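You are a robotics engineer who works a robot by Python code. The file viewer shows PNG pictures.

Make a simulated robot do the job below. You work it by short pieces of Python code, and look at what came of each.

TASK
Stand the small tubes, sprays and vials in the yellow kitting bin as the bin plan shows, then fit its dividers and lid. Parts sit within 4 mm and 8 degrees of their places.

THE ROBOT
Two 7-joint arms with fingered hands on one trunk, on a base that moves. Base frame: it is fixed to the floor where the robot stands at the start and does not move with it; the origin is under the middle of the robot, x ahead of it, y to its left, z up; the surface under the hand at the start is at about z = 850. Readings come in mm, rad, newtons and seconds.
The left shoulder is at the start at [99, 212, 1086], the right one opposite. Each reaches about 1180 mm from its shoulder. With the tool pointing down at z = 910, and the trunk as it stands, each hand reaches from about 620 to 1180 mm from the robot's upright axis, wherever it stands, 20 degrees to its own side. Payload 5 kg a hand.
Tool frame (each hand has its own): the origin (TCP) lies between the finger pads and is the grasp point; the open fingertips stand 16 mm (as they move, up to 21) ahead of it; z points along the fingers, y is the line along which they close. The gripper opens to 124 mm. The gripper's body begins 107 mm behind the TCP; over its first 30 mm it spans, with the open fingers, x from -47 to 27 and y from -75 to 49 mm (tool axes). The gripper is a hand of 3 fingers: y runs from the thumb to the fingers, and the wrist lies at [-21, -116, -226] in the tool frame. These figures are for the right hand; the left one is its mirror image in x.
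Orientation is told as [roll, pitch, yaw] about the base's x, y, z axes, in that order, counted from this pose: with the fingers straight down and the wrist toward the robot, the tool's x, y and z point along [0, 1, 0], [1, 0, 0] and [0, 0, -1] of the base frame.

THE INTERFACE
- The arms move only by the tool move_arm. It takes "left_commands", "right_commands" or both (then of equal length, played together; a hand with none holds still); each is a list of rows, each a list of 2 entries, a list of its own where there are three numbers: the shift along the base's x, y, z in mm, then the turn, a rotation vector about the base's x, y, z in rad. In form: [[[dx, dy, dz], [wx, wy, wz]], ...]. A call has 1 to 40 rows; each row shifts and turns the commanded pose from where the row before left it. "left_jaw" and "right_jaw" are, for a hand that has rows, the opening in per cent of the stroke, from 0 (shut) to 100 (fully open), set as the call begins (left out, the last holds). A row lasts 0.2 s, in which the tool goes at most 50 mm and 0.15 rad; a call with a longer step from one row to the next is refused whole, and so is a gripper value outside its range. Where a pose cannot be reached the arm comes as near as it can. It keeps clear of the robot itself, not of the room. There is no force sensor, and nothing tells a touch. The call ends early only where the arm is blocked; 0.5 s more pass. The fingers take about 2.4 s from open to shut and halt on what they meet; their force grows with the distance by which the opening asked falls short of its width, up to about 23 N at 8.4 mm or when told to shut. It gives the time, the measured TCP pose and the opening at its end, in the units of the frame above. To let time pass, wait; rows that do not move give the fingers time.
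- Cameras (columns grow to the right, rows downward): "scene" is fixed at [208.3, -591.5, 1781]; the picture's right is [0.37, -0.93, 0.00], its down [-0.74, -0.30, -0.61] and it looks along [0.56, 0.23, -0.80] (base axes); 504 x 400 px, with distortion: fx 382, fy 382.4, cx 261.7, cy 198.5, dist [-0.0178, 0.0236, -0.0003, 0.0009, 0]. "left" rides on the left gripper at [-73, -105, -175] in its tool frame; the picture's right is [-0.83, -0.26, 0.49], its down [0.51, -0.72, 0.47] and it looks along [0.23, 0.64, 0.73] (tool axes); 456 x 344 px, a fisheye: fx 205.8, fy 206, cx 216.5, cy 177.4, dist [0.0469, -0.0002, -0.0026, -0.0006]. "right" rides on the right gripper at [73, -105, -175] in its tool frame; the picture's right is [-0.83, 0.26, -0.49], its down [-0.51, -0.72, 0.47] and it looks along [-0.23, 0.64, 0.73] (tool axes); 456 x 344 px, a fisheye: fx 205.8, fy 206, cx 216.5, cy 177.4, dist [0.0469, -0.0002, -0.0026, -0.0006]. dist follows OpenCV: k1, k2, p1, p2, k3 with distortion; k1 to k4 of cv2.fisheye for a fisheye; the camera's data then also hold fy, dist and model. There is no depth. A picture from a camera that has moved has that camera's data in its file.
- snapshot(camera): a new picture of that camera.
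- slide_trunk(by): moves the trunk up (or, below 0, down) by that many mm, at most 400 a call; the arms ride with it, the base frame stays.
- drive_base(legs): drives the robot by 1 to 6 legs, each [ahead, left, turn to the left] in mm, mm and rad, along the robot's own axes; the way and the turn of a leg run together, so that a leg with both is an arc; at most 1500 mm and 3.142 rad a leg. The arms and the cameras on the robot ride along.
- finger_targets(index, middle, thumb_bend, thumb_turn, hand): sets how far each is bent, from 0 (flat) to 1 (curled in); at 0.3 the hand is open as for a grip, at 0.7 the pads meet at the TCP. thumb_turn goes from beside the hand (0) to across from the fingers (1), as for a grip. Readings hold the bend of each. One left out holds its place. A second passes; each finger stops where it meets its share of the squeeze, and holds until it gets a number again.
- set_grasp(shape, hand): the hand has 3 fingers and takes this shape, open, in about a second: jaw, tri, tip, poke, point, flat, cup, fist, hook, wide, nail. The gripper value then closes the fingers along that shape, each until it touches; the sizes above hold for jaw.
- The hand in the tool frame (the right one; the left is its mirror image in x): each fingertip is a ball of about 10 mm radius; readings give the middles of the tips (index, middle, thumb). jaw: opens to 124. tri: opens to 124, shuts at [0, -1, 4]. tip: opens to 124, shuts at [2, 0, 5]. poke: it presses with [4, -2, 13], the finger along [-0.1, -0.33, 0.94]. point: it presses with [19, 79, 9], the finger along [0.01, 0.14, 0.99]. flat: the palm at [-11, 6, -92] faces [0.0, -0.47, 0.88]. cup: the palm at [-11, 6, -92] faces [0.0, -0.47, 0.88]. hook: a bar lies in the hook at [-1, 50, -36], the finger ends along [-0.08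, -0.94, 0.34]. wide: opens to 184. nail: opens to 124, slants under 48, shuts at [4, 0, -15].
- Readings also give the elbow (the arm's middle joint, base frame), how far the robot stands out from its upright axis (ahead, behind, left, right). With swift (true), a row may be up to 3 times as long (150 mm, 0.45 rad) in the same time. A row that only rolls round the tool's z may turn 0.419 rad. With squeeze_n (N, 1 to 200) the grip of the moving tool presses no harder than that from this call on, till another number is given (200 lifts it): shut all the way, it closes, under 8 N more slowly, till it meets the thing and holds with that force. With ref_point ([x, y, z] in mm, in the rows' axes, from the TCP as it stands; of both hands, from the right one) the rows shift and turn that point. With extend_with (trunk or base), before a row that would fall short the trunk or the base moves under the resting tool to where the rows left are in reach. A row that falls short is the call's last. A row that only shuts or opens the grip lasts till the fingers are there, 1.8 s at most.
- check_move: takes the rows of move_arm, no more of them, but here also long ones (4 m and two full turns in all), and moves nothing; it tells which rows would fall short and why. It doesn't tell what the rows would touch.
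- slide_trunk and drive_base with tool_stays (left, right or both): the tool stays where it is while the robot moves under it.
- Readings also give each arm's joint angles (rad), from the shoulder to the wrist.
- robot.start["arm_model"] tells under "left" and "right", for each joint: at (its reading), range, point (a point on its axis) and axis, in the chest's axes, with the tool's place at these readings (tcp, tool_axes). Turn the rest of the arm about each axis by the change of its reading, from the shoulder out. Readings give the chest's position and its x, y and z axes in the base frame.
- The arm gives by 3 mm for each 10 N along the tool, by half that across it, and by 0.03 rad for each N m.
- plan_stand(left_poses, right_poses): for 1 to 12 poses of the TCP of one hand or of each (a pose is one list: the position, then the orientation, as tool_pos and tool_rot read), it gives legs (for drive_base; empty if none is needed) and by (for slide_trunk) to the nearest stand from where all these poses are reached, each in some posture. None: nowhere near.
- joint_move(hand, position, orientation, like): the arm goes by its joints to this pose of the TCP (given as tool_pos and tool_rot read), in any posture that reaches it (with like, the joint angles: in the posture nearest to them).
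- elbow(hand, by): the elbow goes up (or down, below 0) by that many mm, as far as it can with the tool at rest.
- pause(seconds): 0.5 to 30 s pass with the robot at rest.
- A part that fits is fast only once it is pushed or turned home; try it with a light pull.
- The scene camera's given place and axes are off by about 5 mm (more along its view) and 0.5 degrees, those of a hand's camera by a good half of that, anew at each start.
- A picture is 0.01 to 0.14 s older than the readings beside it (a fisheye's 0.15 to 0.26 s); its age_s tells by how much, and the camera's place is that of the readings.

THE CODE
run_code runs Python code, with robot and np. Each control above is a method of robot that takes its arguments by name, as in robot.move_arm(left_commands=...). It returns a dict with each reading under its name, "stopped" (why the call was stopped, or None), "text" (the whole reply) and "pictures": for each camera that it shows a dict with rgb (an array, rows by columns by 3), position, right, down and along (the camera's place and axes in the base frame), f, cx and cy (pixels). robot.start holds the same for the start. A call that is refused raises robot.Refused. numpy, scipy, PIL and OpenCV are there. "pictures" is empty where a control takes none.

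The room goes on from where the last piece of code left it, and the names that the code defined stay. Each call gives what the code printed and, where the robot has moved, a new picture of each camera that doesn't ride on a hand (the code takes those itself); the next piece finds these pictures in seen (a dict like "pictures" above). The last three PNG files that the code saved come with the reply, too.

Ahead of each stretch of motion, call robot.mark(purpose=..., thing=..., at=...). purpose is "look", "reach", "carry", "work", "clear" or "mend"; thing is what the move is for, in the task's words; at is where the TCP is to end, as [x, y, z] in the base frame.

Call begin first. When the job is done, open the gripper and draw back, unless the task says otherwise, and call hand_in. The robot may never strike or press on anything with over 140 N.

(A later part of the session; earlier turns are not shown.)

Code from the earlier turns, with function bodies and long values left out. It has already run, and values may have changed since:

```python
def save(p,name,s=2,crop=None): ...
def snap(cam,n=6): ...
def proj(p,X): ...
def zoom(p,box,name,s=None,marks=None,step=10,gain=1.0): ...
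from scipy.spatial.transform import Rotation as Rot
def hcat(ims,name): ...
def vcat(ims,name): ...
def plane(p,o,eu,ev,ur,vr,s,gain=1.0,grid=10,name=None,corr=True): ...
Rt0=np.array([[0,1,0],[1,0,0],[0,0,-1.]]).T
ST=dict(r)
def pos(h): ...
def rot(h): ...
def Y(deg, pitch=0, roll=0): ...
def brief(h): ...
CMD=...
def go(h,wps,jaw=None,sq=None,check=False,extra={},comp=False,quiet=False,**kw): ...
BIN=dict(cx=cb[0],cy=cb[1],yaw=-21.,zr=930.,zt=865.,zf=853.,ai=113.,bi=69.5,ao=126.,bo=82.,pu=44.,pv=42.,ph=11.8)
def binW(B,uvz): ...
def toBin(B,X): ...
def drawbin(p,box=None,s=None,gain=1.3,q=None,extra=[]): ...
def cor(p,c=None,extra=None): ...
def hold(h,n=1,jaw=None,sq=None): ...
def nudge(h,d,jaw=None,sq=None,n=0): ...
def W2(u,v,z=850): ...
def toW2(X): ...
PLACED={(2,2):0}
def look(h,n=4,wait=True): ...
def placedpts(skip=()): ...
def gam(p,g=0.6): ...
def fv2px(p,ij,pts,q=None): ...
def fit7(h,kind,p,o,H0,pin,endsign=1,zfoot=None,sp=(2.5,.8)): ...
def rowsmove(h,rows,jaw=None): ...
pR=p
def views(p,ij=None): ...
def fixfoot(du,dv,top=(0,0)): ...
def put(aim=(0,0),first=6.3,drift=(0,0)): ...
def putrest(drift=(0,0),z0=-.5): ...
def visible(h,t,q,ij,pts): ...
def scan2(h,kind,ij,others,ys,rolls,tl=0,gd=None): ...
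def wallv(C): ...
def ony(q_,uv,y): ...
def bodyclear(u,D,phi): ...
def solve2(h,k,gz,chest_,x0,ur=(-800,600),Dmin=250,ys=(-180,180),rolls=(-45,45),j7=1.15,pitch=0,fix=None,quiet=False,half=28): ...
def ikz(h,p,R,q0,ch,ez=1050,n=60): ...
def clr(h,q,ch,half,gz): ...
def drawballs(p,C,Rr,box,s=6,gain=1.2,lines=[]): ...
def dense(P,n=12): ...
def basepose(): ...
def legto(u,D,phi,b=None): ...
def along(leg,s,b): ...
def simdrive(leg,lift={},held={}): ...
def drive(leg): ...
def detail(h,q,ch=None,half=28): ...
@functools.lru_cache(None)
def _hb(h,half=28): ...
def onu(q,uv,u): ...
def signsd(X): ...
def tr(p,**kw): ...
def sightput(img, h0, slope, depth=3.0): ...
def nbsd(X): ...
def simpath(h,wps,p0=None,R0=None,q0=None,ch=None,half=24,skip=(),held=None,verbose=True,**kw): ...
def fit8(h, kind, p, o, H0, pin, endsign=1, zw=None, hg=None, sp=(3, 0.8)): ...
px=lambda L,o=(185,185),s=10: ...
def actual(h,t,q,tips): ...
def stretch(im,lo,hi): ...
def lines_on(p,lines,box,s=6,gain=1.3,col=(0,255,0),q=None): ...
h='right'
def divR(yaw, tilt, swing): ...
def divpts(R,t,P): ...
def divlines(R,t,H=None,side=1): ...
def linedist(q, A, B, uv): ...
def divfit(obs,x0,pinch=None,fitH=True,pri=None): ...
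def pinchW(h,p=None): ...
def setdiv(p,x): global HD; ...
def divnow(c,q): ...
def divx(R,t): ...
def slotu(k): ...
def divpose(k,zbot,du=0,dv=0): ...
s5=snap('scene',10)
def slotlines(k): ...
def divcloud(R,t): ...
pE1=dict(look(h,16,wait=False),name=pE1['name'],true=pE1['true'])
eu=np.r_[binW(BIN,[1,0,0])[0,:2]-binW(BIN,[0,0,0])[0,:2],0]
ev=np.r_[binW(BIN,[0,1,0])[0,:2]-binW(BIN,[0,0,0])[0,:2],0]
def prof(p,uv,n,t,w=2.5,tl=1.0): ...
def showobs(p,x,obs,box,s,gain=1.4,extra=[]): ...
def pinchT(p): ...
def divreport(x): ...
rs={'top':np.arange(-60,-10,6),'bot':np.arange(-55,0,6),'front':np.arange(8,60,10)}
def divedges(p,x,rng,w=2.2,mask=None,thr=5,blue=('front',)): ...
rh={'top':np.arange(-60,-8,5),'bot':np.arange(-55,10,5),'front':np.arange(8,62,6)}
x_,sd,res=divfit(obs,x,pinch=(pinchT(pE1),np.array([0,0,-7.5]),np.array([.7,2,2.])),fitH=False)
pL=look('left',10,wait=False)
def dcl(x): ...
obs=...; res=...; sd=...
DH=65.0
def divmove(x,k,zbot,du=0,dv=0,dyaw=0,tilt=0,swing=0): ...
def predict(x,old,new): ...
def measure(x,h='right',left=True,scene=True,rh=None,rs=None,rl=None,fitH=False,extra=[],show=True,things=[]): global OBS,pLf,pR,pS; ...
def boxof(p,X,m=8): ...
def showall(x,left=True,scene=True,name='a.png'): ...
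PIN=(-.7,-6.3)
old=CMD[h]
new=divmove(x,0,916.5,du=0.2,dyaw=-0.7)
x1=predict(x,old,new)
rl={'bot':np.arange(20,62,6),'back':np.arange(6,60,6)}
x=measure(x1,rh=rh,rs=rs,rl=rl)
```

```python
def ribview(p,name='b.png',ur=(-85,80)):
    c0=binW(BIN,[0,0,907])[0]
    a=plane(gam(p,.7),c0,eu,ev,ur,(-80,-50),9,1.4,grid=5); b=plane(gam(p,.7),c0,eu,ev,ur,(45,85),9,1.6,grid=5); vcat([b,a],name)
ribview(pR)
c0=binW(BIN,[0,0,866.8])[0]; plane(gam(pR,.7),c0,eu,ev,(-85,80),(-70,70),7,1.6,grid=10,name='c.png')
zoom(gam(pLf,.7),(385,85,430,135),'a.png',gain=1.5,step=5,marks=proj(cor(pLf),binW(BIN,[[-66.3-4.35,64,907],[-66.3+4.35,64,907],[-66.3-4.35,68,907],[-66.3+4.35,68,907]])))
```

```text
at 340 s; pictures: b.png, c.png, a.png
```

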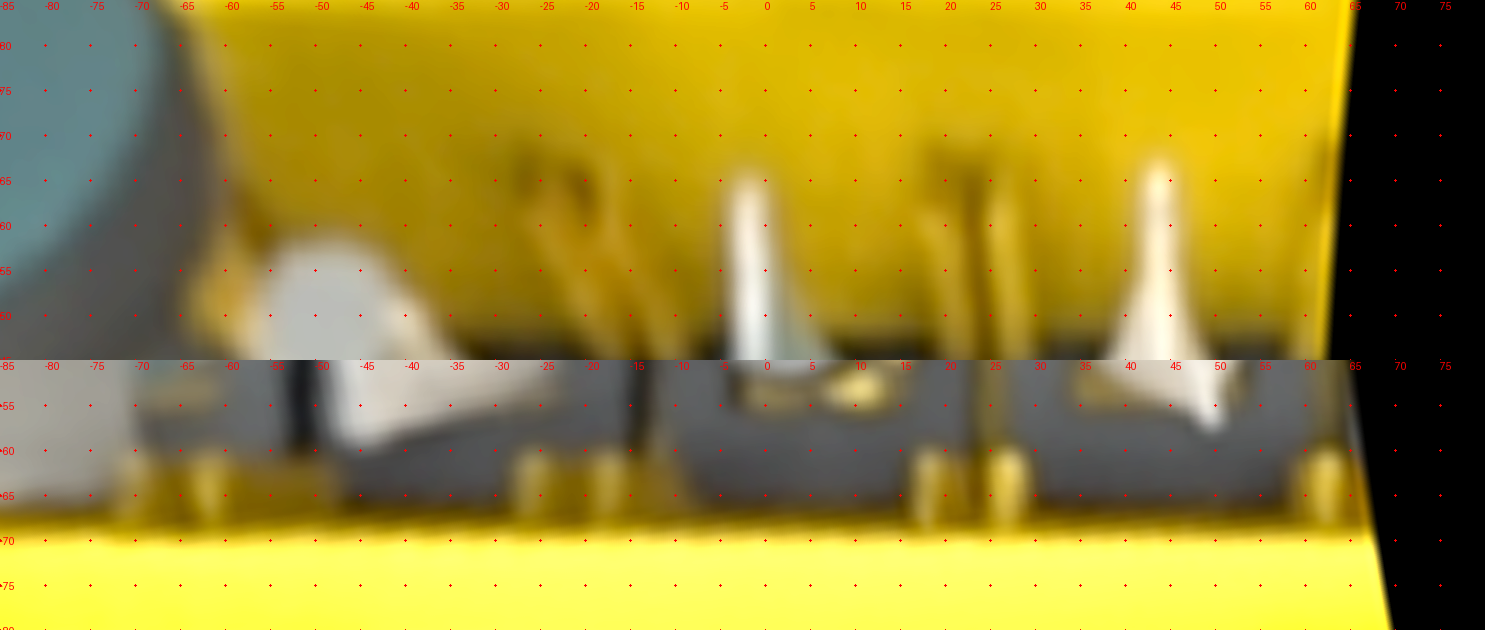

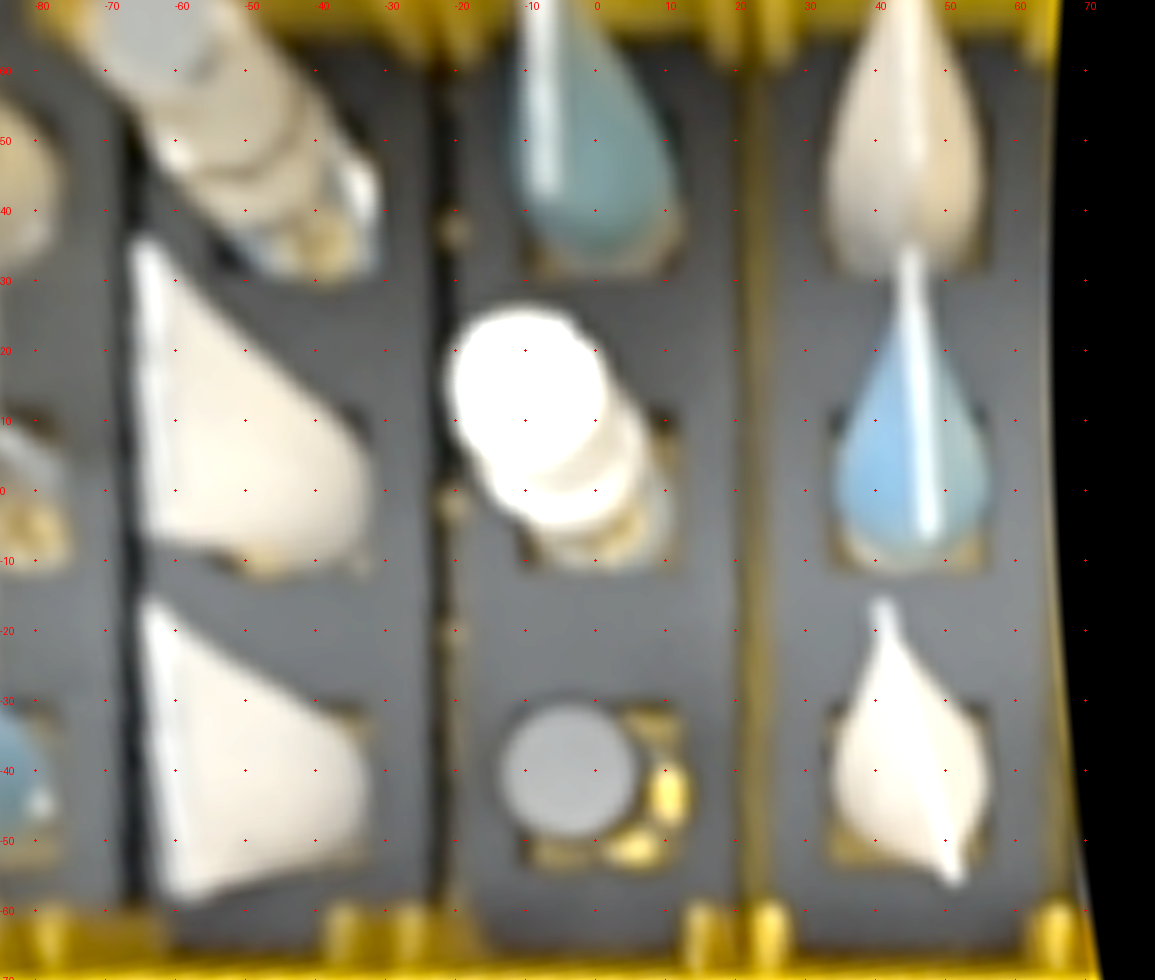

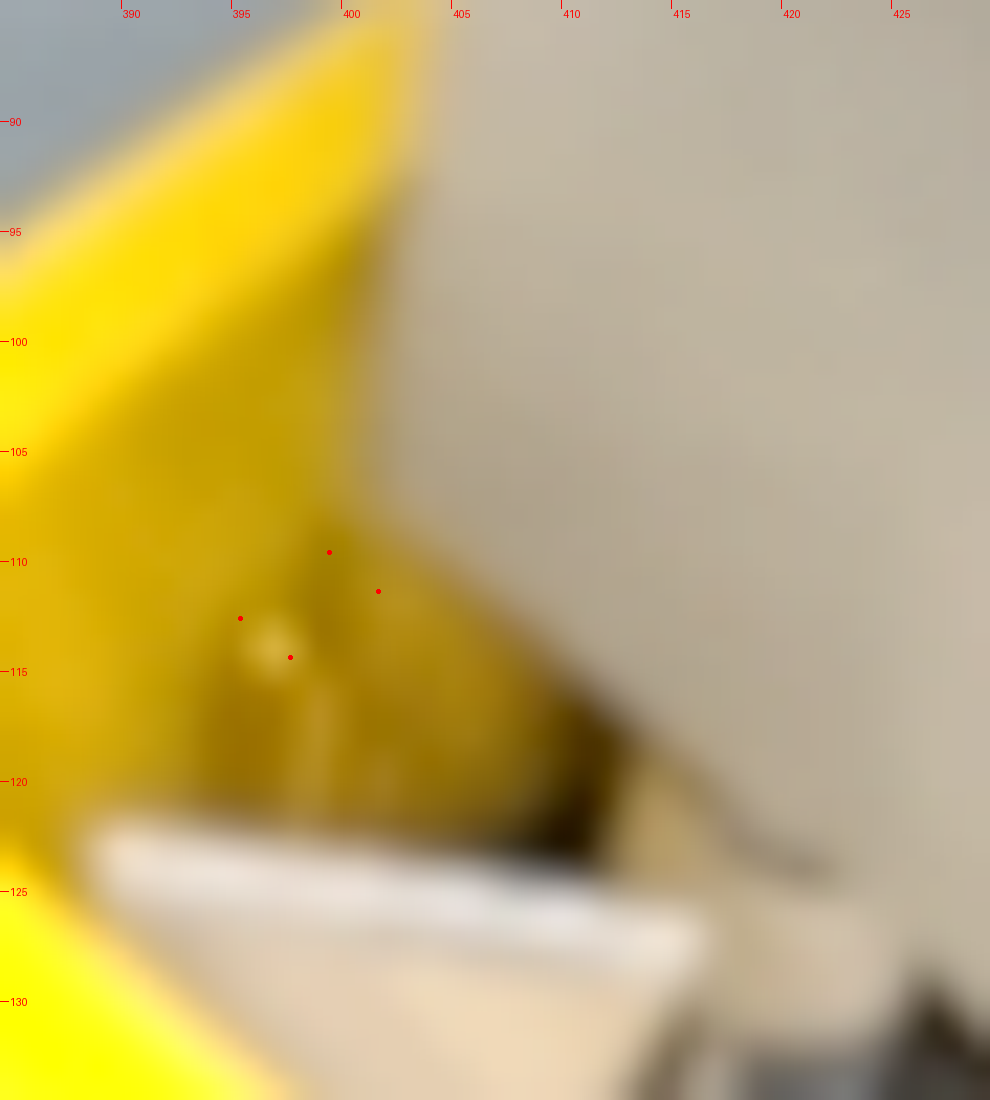

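```python
old=CMD[h]; a_=divmove(x,0,913,du=0.3,dyaw=-0.1); new=divmove(x,0,898,du=0.3,dyaw=-0.1)
go(h,[a_,new],v=6,ease=(.8,),end=(.8,),blend=0)
x1=predict(x,old,new); divreport(x1)
rl={'bot':np.arange(40,56,5),'back':np.arange(4,44,5)}
rh2={'top':np.arange(-60,-8,5),'bot':np.arange(-55,10,5),'front':np.arange(6,50,5)}
x=measure(x1,rh=rh2,rs={'top':rs['top'],'bot':np.arange(-40,10,6),'front':np.arange(6,40,8)},rl=rl); brief(h)
```

```text
right t 340.9 [650.6, -323.1, 960.7] [11.3 -4.1 55.6] gap 0.0 tips [[3.4, 5.4, 5.8], [-13.5, -3.1, -70.5], [0.2, -11.4, 3.2]] q [1.95, 0.997, -1.066, 2.066, 1.55, -1.152, 0.346] elb [465.8, -851.9, 1032.2]  
   err [ 0.2 -0.2 -1. ] [-0.04  0.04  0.13]
bf [-66.1 -65.2 898. ] bb [-65.9  65.2 898. ] tf [-66.1 -65.2 963. ] tb [-65.9  65.2 963. ] yaw-bin -0.1 tilt 0.0 swing 0.0 H 65.0
track pk 0 rim 15 slot 2 rms 0.42 tcp [ 649.5 -323.9  961.4] minus cmd [-0.9 -1.  -0.3] [-0.    0.02 -0.03]
  slots {-22: [(-18, 0.0)], 22: [(24, -0.3)]}
sd [0.28 0.53 0.87 0.45 0.32 0.74 0.01] rms 0.89 65
bf [-65.1 -66.6 900.1] bb [-66.3  63.8 897.8] tf [-65.5 -65.5 965.1] tb [-66.8  65.  962.7] yaw-bin 0.55 tilt -0.4 swing -1.0 H 65.0
pinch in div [ 0.7 -0.9 -6.8]
right t 341.4 [650.5, -323.1, 960.6] [11.3 -4.1 55.6] gap 0.0 tips [[3.4, 5.4, 5.8], [-13.5, -3.1, -70.5], [0.2, -11.4, 3.2]] q [1.95, 0.997, -1.066, 2.066, 1.55, -1.152, 0.347] elb [465.8, -851.9, 1032.2]
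at 341 s; pictures: scene, a.png
```

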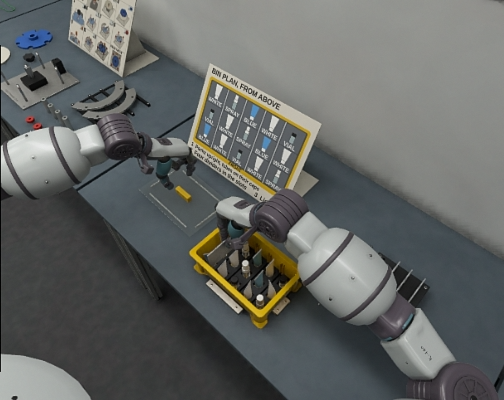

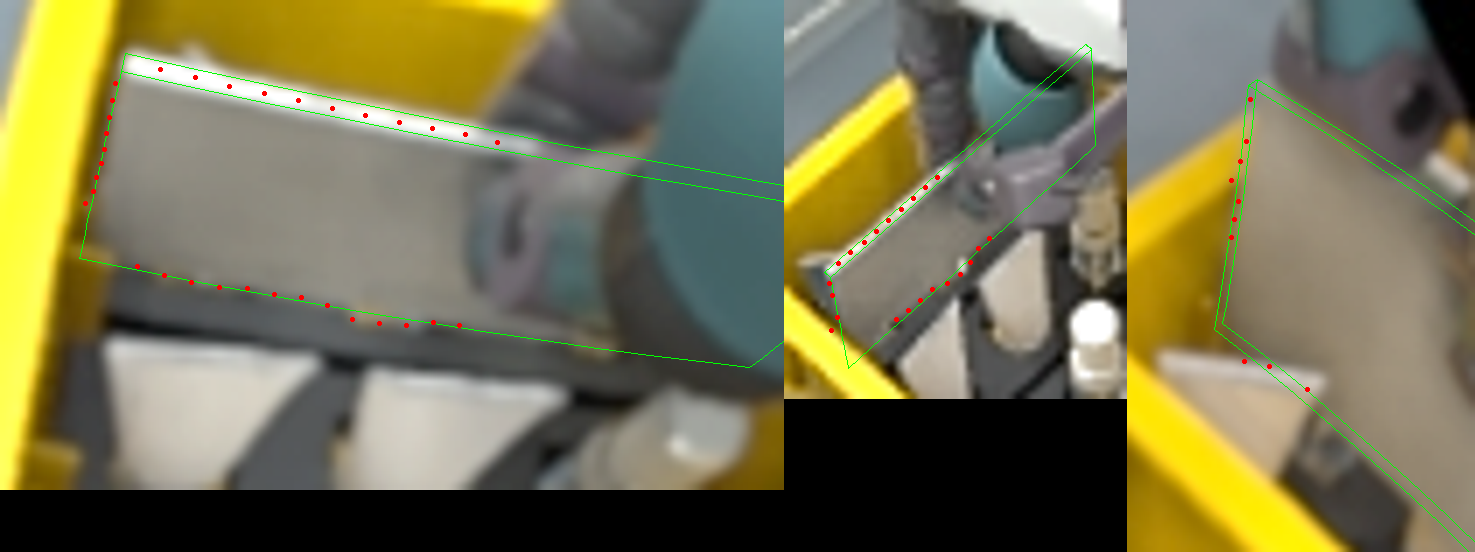

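```python
old=CMD[h]; new=(old[0]+[0,0,-33.5]+(-0.3)*eu,old[1])
go(h,[new],v=9,ease=(.6,),end=(.7,.4),blend=0)
x1=predict(x,old,new); divreport(x1)
pR=look(h,8); pS=snap('scene',8); pLf=look('left',8,wait=False); pLf['name']=pL['name']; OBS=[]
showall(x1); brief(h)
```

```text
right t 343.0 [650.6, -322.4, 927.6] [11.2 -4.  55.6] gap 0.0 tips [[4.0, 6.8, 5.8], [-13.5, -3.1, -70.5], [0.2, -11.4, 3.2]] q [1.915, 1.011, -1.098, 2.077, 1.513, -1.103, 0.337] elb [457.5, -861.7, 1017.2]  
   err [ 0.1  0.2 -0.6] [-0.15 -0.02  0.13]
bf [-65.4 -66.6 866.6] bb [-66.6  63.8 864.3] tf [-65.8 -65.5 931.6] tb [-67.1  65.  929.2] yaw-bin 0.55 tilt -0.4 swing -1.0 H 65.0
right t 343.5 [650.6, -322.4, 927.6] [11.3 -4.1 55.4] gap 0.0 tips [[4.0, 6.8, 5.8], [-13.5, -3.1, -70.5], [0.2, -11.4, 3.2]] q [1.915, 1.011, -1.098, 2.077, 1.513, -1.103, 0.337] elb [457.5, -861.7, 1017.2]
at 343 s; pictures: scene, a.png
```

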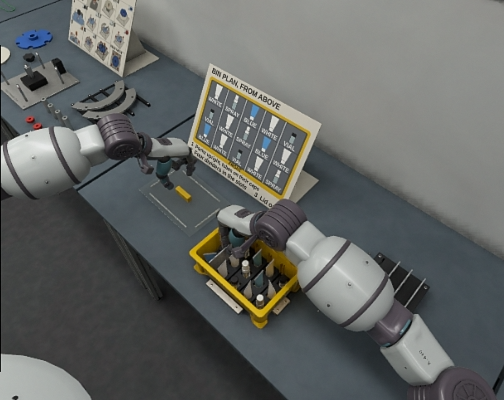

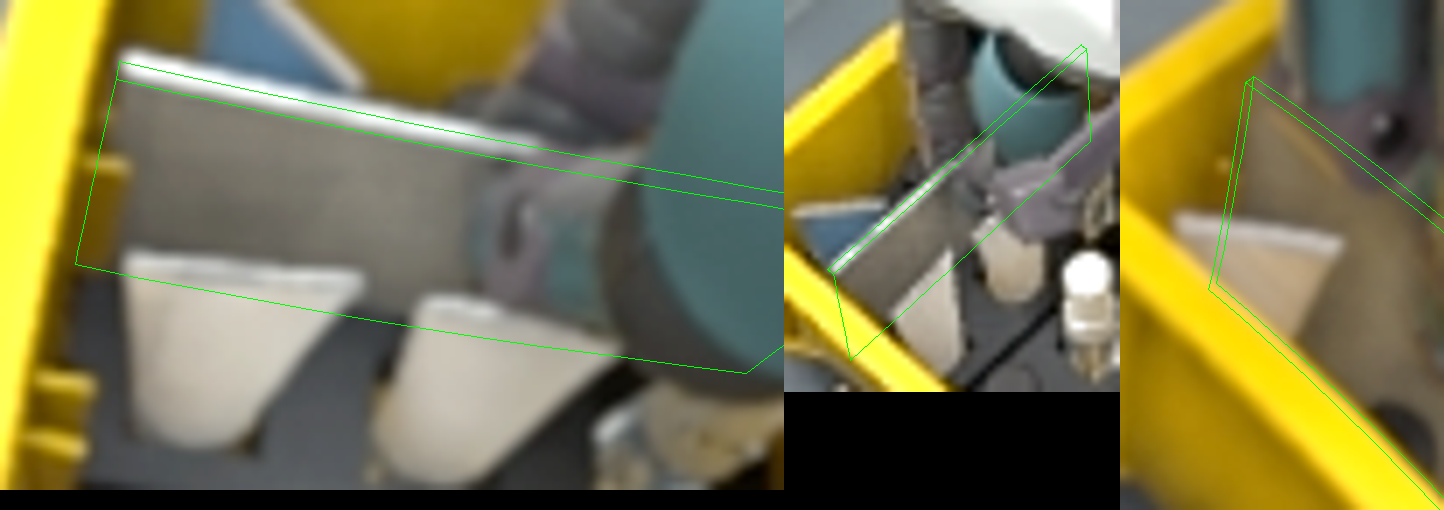

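```python
robot.mark(purpose='clear',thing='divider',at=(CMD[h][0]+[0,0,50]).tolist())
nudge(h,-1.5*eu,jaw=8,n=2)
pR=look(h,8); pS=snap('scene',8); pLf=look('left',8,wait=False); pLf['name']=pL['name']; OBS=[]
def seated(k,z=853.3): return np.r_[binW(BIN,[slotu(k),0,z+DH])[0],BIN['yaw'],0,0,DH]
tr(pR,things=placedpts()+[dcl(seated(0))],skip=list(PLACED))
showall(seated(0)); brief(h)
```

```text
right t 344.5 [649.0, -322.3, 928.2] [11.3 -4.1 55.4] gap 6.0 tips [[3.4, 13.4, 7.0], [-13.4, -3.7, -68.8], [0.2, -16.8, 2.9]] q [1.915, 1.009, -1.098, 2.079, 1.511, -1.103, 0.34] elb [458.1, -857.8, 1019.2]  
   err [-2.1 -1.1  0. ] None
track pk 0 rim 16 slot 4 rms 0.37 tcp [ 649.5 -323.1  927.7] minus cmd [-1.6 -1.9 -0.5] [-0.01  0.02 -0.02]
  slots {-22: [(-24, -0.1), (-18, 0.0)], 22: [(24, 0.1), (54, -0.2)]}
right t 345.1 [649.0, -322.3, 928.2] [11.3 -4.1 55.4] gap 12.2 tips [[2.7, 15.2, 5.5], [-13.1, -4.8, -57.4], [-0.2, -16.0, 4.2]] q [1.915, 1.009, -1.098, 2.079, 1.511, -1.103, 0.34] elb [458.1, -857.8, 1019.2]
at 345 s; pictures: scene, a.png
```

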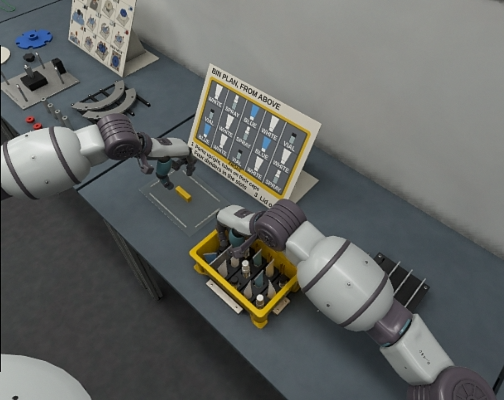

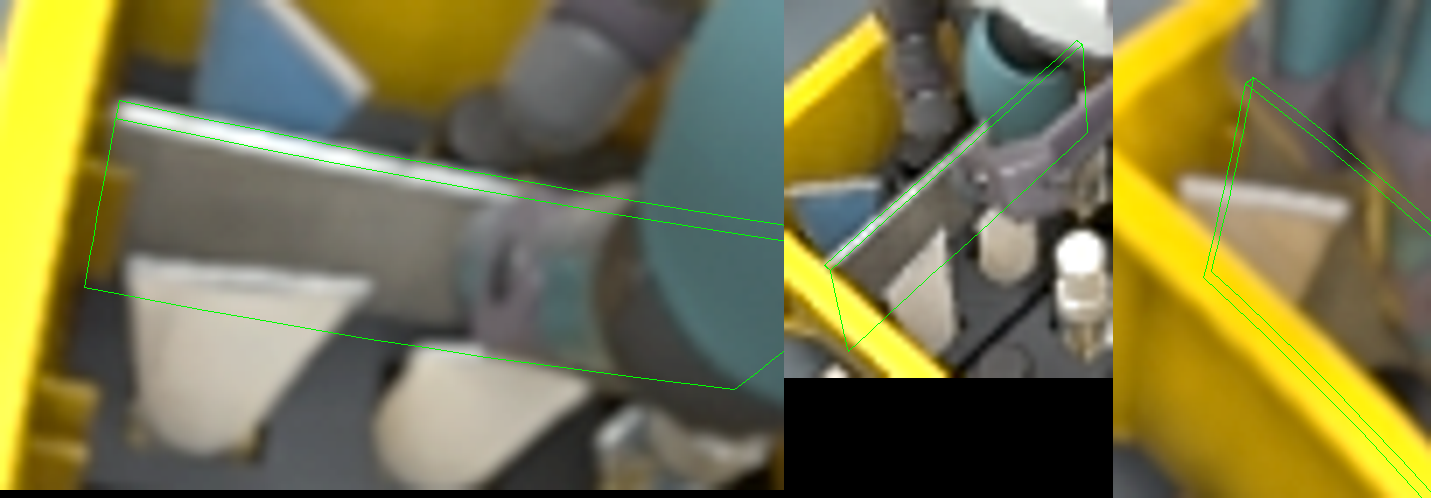

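```python
SEAT=[0]
qG=Y(56.5,-3.5,11)
def graspat(u,z=910.6,v=-160.3): return W2(u,v,z)-qG.as_matrix()@Rt0@np.array([1.5,-1.5,4.6])
def todiv(u):
    g=graspat(u); p0=CMD[h][0]
    robot.mark(purpose='clear',thing='divider',at=[p0[0],p0[1],965.])
    go(h,[(np.array([p0[0],p0[1],962.]),None)],v=22,ease=(.5,),end=(1,),quiet=True,blend=0)
    robot.mark(purpose='reach',thing='divider',at=g.tolist())
    p1=CMD[h][0]; wps=[(np.r_[p1[:2]*.92+g[:2]*.08,978],None),(np.r_[p1[:2]*.08+g[:2]*.92,972],qG),(np.r_[g[:2],955],qG),(np.r_[g[:2],938],qG)]
    go(h,wps,v=45,jaw=12,ease=(.5,),end=(.6,.35,.2),blend=16)
    return g
g=graspat(511.5); print(g)
simpath(h,[(CMD[h][0]+[0,0,40],None),(g+[0,0,55],qG),(g,qG)],half=18)
g=todiv(511.5)
pD=look(h); Rt=rot(h).as_matrix()@Rt0; tipsW=pos(h)+np.array(ST['right_fingertips'])@Rt.T; print(toW2(tipsW).round(1))
DU=[474.5,511.5,546.3,582.7]
L=[[W2(u,-225.8,882),W2(u,-225.8,916.7),W2(u,-95,916.7),W2(u,-95,882)] for u in DU[1:]]
s=snap('scene')
hcat([lines_on(pD,L+[[tipsW[0]],[tipsW[2]]],(90,160,290,344),5),lines_on(s,L+[[tipsW[0]],[tipsW[2]]],(335,225,440,340),7)],'a.png')
zoom(s,(185,205,310,330),'b.png',gain=1.3)
```

```text
[ 722.84944739 -722.83245273  914.91295592]
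{'sign': (181.0, 0.32), 'wall': (207.0, 0.88), 'bin': (13.0, 0.0), 'things': (-9.0, 0.97), 'placed': (5.0, 0.0), 'nb': (903.0, 0.0), 'held': (99.0, 0.0), 'margin': (0.44, 0.0), '-err': (-0.0, 0.56)} q [ 1.74  1.48 -0.98  1.64  2.1  -1.23 -0.63] cam (53, 93) elb [ 282. -986. 1069.]
right t 348.9 [723.1, -724.2, 936.4] [11.1 -3.3 56.5] gap 14.3 tips [[3.4, 17.3, 4.5], [-13.2, -5.7, -56.8], [-0.2, -17.8, 4.5]] q [1.726, 1.47, -0.922, 1.627, 2.091, -1.272, -0.606] elb [284.2, -980.5, 1072.2]  
   err [ 0.3 -1.4 -1.6] [-0.12  0.15 -0.  ]
[[ 493.8 -157.9  933.7]
 [ 525.7 -136.6  989.3]
 [ 528.7 -162.4  931. ]]
at 349 s; pictures: scene, a.png, b.png
```

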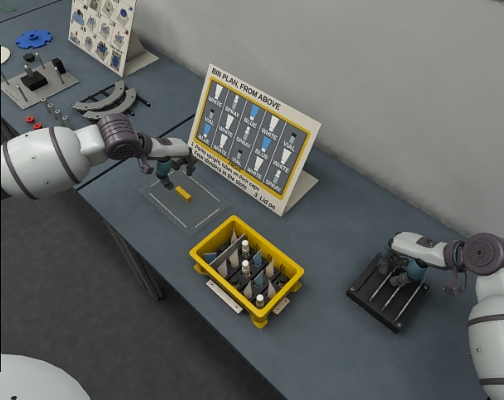

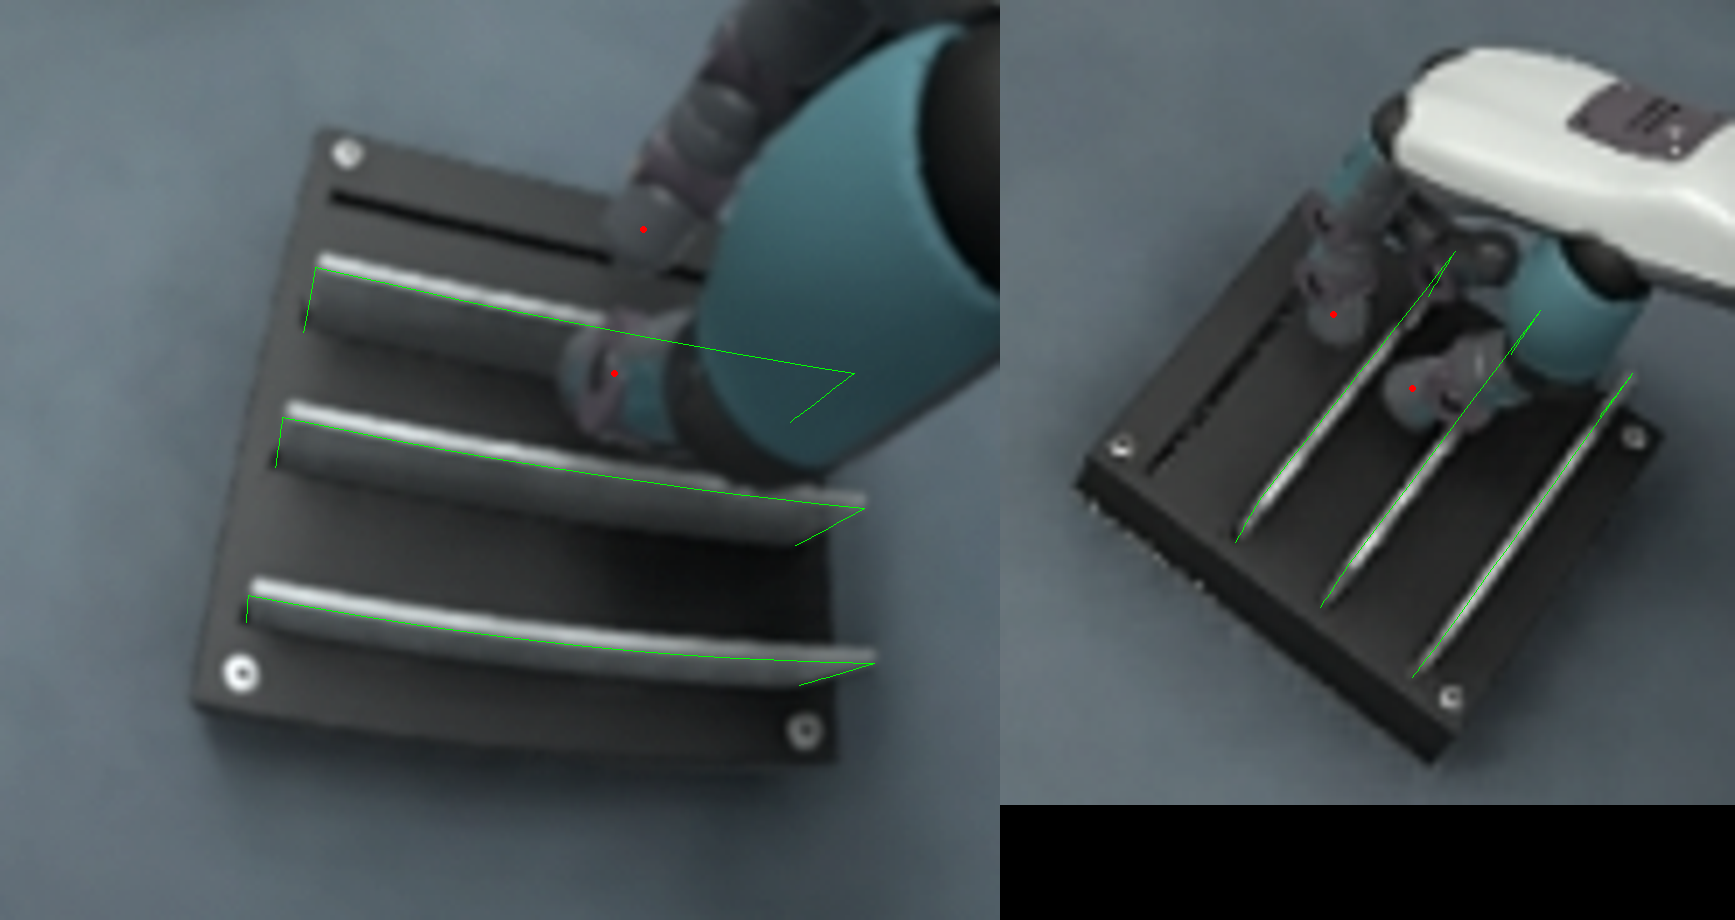

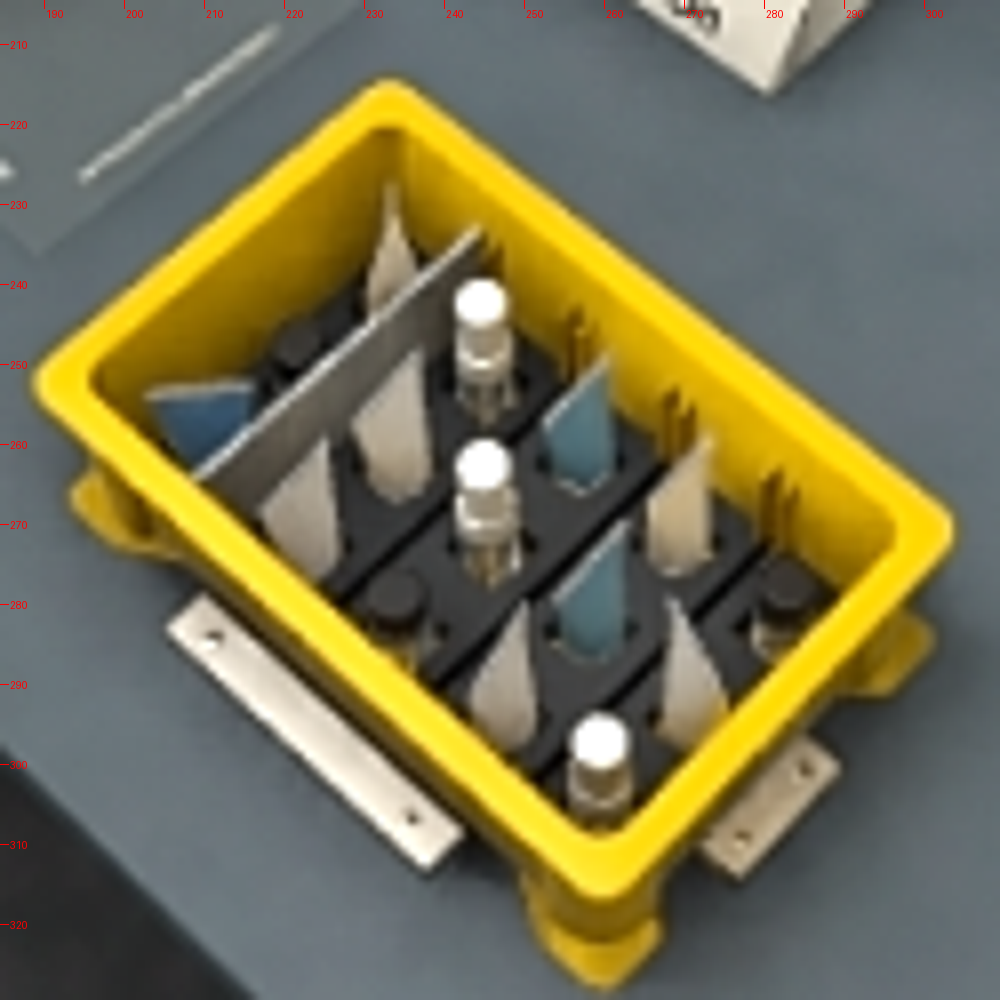

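```python
g=graspat(510.6)
go(h,[(g,qG)],v=14,ease=(.6,),end=(.6,.3))
hold(h,1,jaw=0,sq=10)
pD=look(h); Rt=rot(h).as_matrix()@Rt0; tipsW=pos(h)+np.array(ST['right_fingertips'])@Rt.T; print(toW2(tipsW).round(1)); brief(h)
s=snap('scene')
hcat([lines_on(pD,L+[[tipsW[0]],[tipsW[2]]],(90,160,290,344),5),lines_on(s,L+[[tipsW[0]],[tipsW[2]]],(335,225,440,340),7)],'a.png')
```

```text
right t 350.5 [722.9, -723.2, 913.5] [11.2 -3.3 56.5] gap 14.3 tips [[3.4, 17.3, 4.5], [-13.2, -5.7, -56.8], [-0.2, -17.8, 4.5]] q [1.691, 1.473, -0.934, 1.634, 2.093, -1.234, -0.628] elb [282.4, -981.9, 1066.1]  
   err [-0.3 -1.2 -1.4] [-0.1   0.27  0.  ]
right t 352.0 [722.8, -723.1, 913.8] [11.  -3.3 56.4] gap 0.0 tips [[4.4, 9.4, 5.0], [-13.1, -4.0, -63.9], [-0.5, -9.9, 3.1]] q [1.691, 1.473, -0.932, 1.635, 2.093, -1.232, -0.628] elb [282.4, -981.9, 1066.1]  
   err [-0.4 -1.1 -1.1]
[[ 500.3 -161.2  910.3]
 [ 524.  -134.8  979.2]
 [ 520.3 -160.5  910.1]]
right t 352.5 [722.9, -723.1, 913.8] [11.  -3.3 56.4] gap 0.0 tips [[4.4, 9.4, 5.0], [-12.8, -3.7, -69.4], [-0.5, -9.9, 3.1]] q [1.691, 1.473, -0.932, 1.635, 2.093, -1.232, -0.628] elb [282.4, -981.9, 1066.1]
at 353 s; pictures: scene, a.png
```

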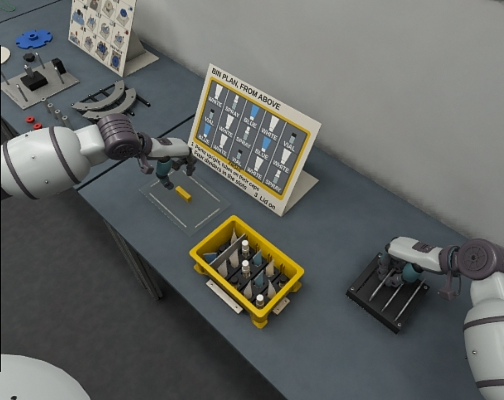

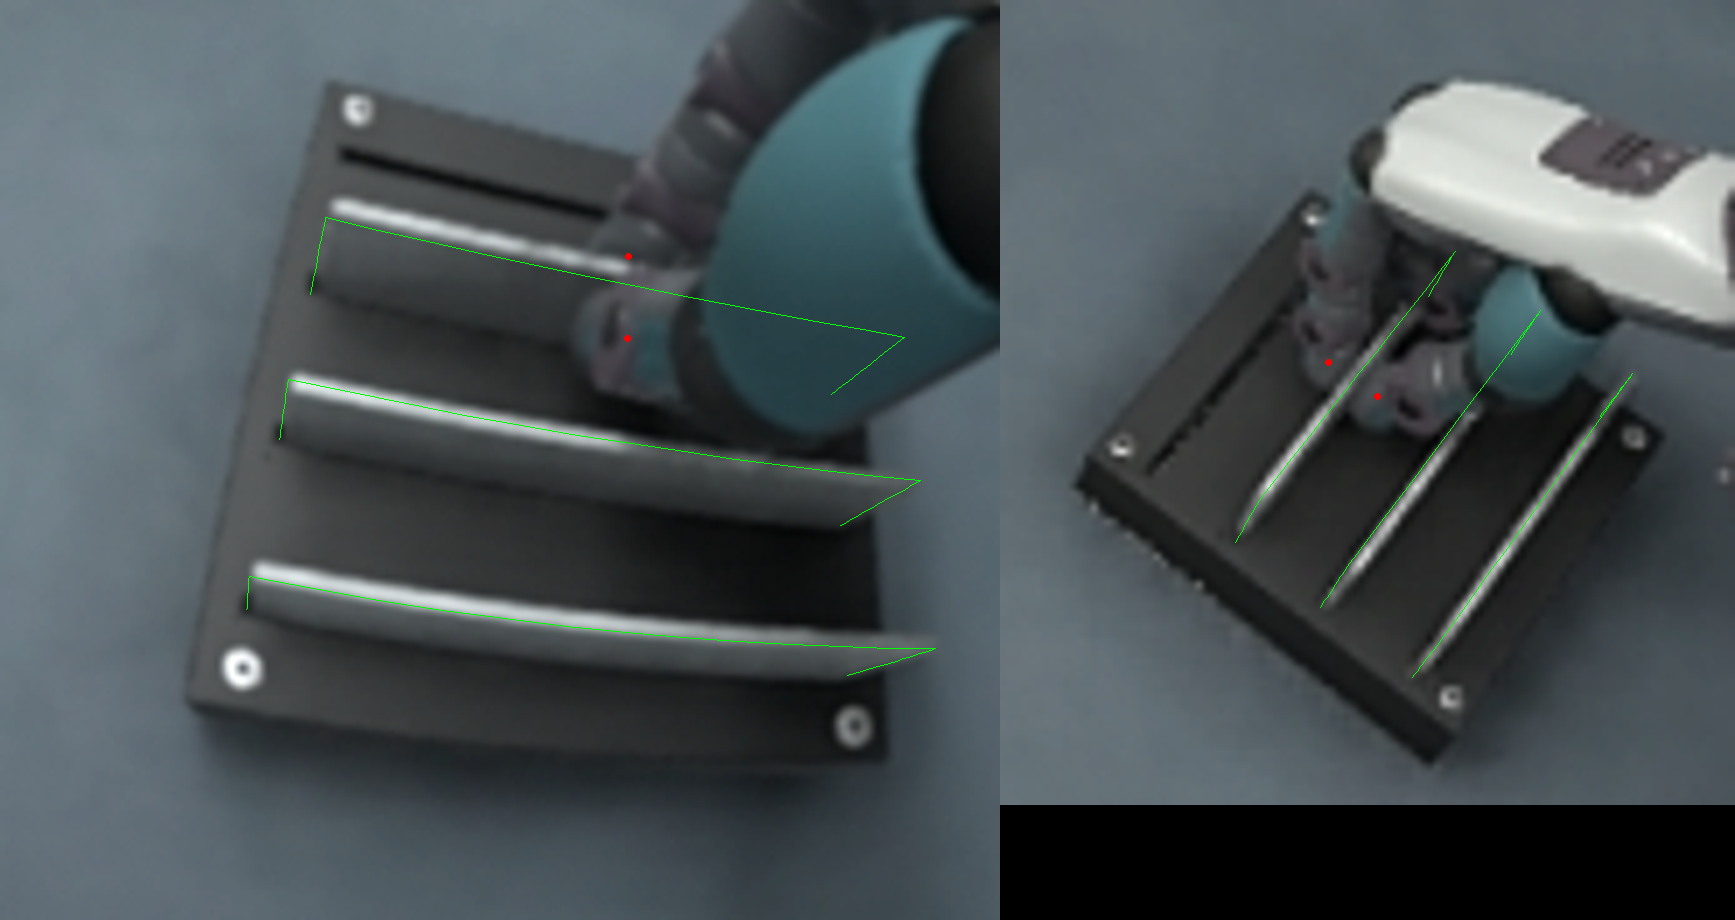

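```python
def carrydiv(k,p,yaw=-20.0):
    pw=pinchT(p); x=np.r_[pw+[0,0,6.5],yaw,0,0,DH]; old=CMD[h]
    new=divmove(x,k,937,du=-.8); P,Q=new; p0=old[0]
    robot.mark(purpose='carry',thing='divider',at=(P+[0,0,-70]).tolist())
    go(h,[(p0+[0,0,46],None)],v=18,ease=(.3,.6),end=(1,),quiet=True)
    p1=CMD[h][0]
    wps=[(np.r_[p1[:2]*.95+P[:2]*.05,1000],None),(np.r_[p1[:2]*.6+P[:2]*.4,1016],None),(np.r_[p1[:2]*.12+P[:2]*.88,1014],Q),(P,Q)]
    go(h,wps,v=38,ease=(.5,),end=(.7,.4,.2))
    return predict(x,old,new)
x1=carrydiv(1,pD)
pR=look(h,8); pS=snap('scene',8); pLf=look('left',8,wait=False); pLf['name']=pL['name']; OBS=[]
tr(pR,things=placedpts()+[dcl(x1),dcl(seated(0))],skip=list(PLACED))
showall(x1); brief(h)
```

```text
right t 356.8 [633.8, -364.8, 998.8] [11.1 -3.4 55.9] gap 0.4 tips [[4.4, 9.4, 5.0], [-13.2, -1.5, -70.8], [0.6, -9.3, 2.7]] q [1.984, 1.075, -1.009, 2.094, 1.655, -1.213, 0.307] elb [440.0, -883.5, 1043.9]  
   err [-0.5  1.5 -0.3] [-0.07  0.12 -0.12]
track pk 0 rim 23 slot 6 rms 0.52 tcp [ 633.6 -367.4  999.1] minus cmd [-0.7 -1.1  0. ] [ 0.    0.02 -0.02]
  slots {-22: [(-24, 0.3)], 22: [(12, -0.5), (18, 0.0), (54, -0.6)], 66: [(-18, -0.2), (54, 0.3)]}
right t 357.3 [634.1, -365.2, 998.7] [11.1 -3.4 56. ] gap 0.4 tips [[4.4, 9.4, 5.0], [-13.2, -1.5, -70.8], [0.6, -9.3, 2.7]] q [1.983, 1.075, -1.009, 2.094, 1.655, -1.211, 0.305] elb [440.0, -883.5, 1043.9]
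at 357 s; pictures: scene, a.png
```

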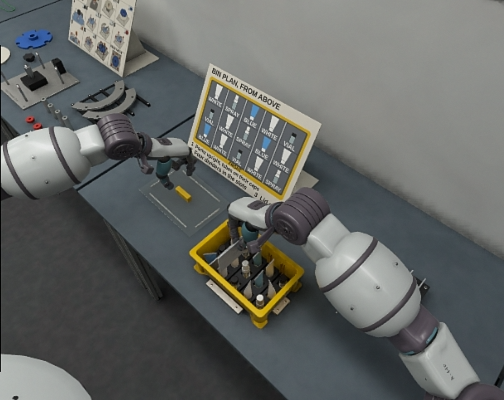

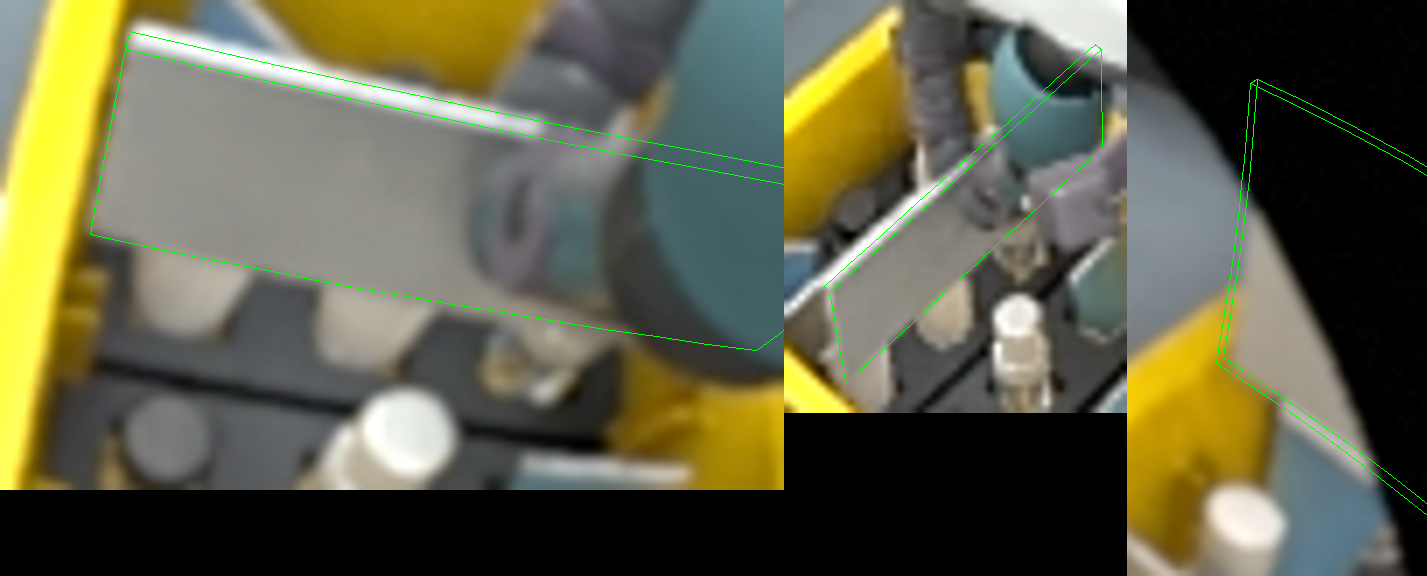

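```python
def refit(x,rh,rs=None,rl=None,fitH=False):
    global OBS
    for it in range(3):
        obs=divedges(pR,x,rh)+(divedges(pS,x,rs,w=1.6) if rs else [])+(divedges(pLf,x,rl,w=2.5) if rl else [])
        x,sd,res=divfit(obs,x,pinch=(pinchT(pR),np.array([0,PIN[0],PIN[1]]),np.array([.7,1.5,1.5])),fitH=fitH)
    OBS=obs; print('sd',sd.round(2),'rms',np.sqrt(np.mean(res**2)).round(2),len(obs)); divreport(x); print('pinch in div',((pinchT(pR)-x[:3])@divR(*x[3:6])).round(1)); return x
xh=refit(x1,rh)
x=refit(x1,rh,{'bot':np.arange(-45,0,6),'front':np.arange(8,50,8)},{'bot':np.arange(36,62,5),'back':np.arange(40,62,5)})
showall(x); ribview(pR)
```

```text
sd [0.5  0.6  0.99 0.65 0.33 0.83 0.01] rms 0.38 31
bf [-22.5 -66.1 938.3] bb [-19.5  64.4 936.9] tf [ -23.8  -65.4 1003.3] tb [ -20.8   65.1 1001.9] yaw-bin -1.3 tilt -1.2 swing -0.6 H 65.0
pinch in div [ 0.2 -0.5 -6.8]
sd [0.29 0.52 0.74 0.48 0.33 0.57 0.01] rms 0.93 54
bf [-23.5 -66.2 936.4] bb [-20.3  64.2 934.8] tf [ -25.   -65.4 1001.4] tb [-21.9  65.1 999.7] yaw-bin -1.38 tilt -1.4 swing -0.7 H 65.0
pinch in div [ 1.3 -0.5 -4.8]
at 357 s; pictures: a.png, b.png
```

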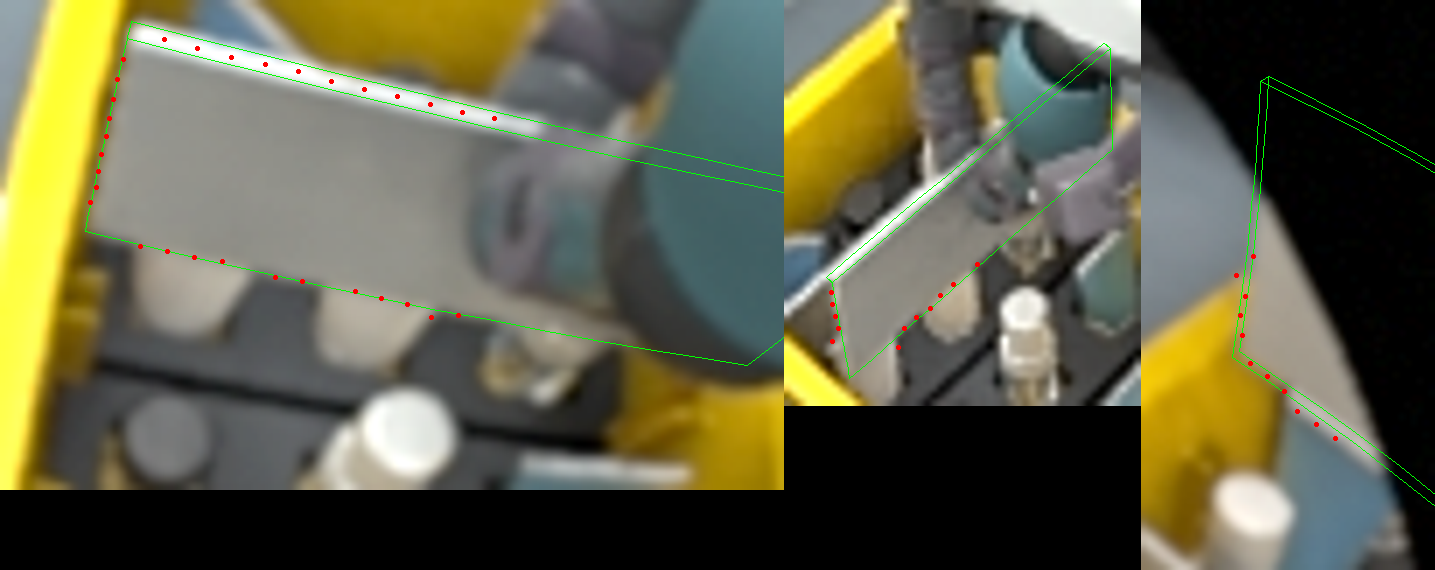

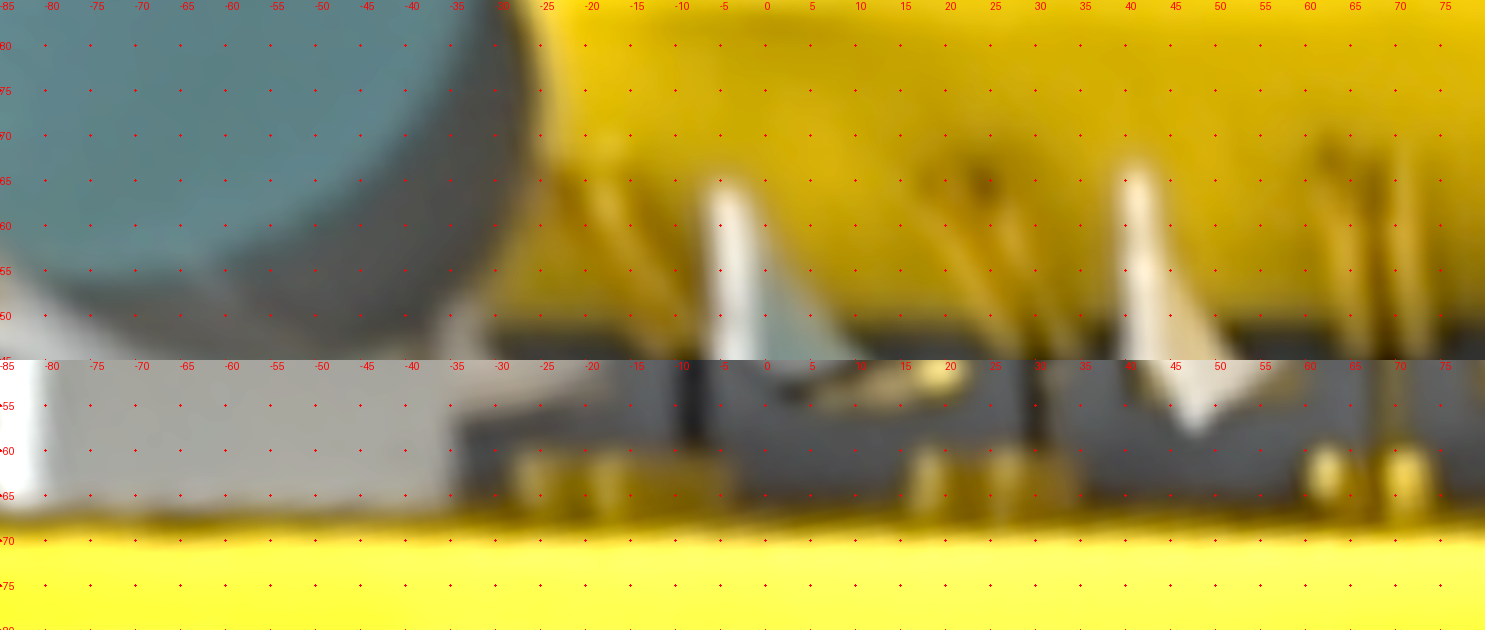

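```python
x=(x+xh)/2
old=CMD[h]; new=divmove(x,1,915,du=0.3); print(new[0]-old[0],new[1].as_euler('xyz',degrees=True))
go(h,[new],v=10,ease=(.7,),end=(.7,.4))
x1=predict(x,old,new); divreport(x1)
def pics(x,others):
    global pR,pS,pLf
    pR=look(h,12); pS=snap('scene',8); pLf=look('left',8,wait=False); pLf['name']=pL['name']
    tr(pR,things=placedpts()+[dcl(x)]+[dcl(seated(k)) for k in others],skip=list(PLACED))
pics(x1,SEAT)
xh=refit(x1,rh)
x=refit(x1,rh,None,{'bot':np.arange(44,62,4),'back':np.arange(25,62,5)})
showall(x); ribview(pR); brief(h)
```

```text
[ -0.16296027  -0.96461305 -21.56618664] [10.6107169  -4.87377796 57.3496928 ]
right t 358.6 [633.8, -367.6, 978.7] [10.8 -4.8 57.2] gap 0.4 tips [[4.4, 9.4, 5.0], [-13.2, -1.5, -70.8], [0.6, -9.3, 2.7]] q [1.946, 1.101, -1.025, 2.112, 1.644, -1.152, 0.265] elb [431.1, -892.6, 1037.9]  
   err [-0.3 -0.3  1.2] [-0.01  0.2  -0.16]
bf [-21.8 -65.2 915. ] bb [-21.8  65.2 915. ] tf [-21.8 -65.2 980. ] tb [-21.8  65.2 980. ] yaw-bin 0.0 tilt 0.0 swing 0.0 H 65.0
track pk 0 rim 21 slot 5 rms 0.51 tcp [ 633.2 -369.1  976.6] minus cmd [-0.9 -1.7 -0.9] [ 0.    0.02 -0.01]
  slots {-22: [(-24, 0.0)], 22: [(12, -0.1), (18, -0.7), (54, 0.1)], 66: [(54, 0.1)]}
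sd [0.5  0.62 0.99 0.68 0.32 0.83 0.01] rms 0.29 30
bf [-20.8 -65.4 915. ] bb [-20.1  65.1 915.1] tf [-20.9 -65.5 980. ] tb [-20.2  65.  980.1] yaw-bin -0.29 tilt -0.1 swing 0.1 H 65.0
pinch in div [ 0.2 -0.2 -6.8]
sd [0.32 0.68 0.94 0.66 0.37 0.78 0.01] rms 0.87 42
bf [-21.1 -66.2 914.3] bb [-21.6  64.3 912.3] tf [-21.4 -65.1 979.3] tb [-21.9  65.3 977.2] yaw-bin 0.23 tilt -0.3 swing -0.9 H 65.0
pinch in div [ 1.2 -0.5 -5. ]
right t 359.1 [634.3, -367.5, 978.5] [10.8 -4.8 57.2] gap 0.4 tips [[4.4, 9.4, 5.0], [-13.2, -1.5, -70.8], [0.6, -9.3, 2.7]] q [1.944, 1.101, -1.025, 2.11, 1.644, -1.152, 0.264] elb [431.1, -892.6, 1037.9]
at 359 s; pictures: scene, a.png, b.png
```

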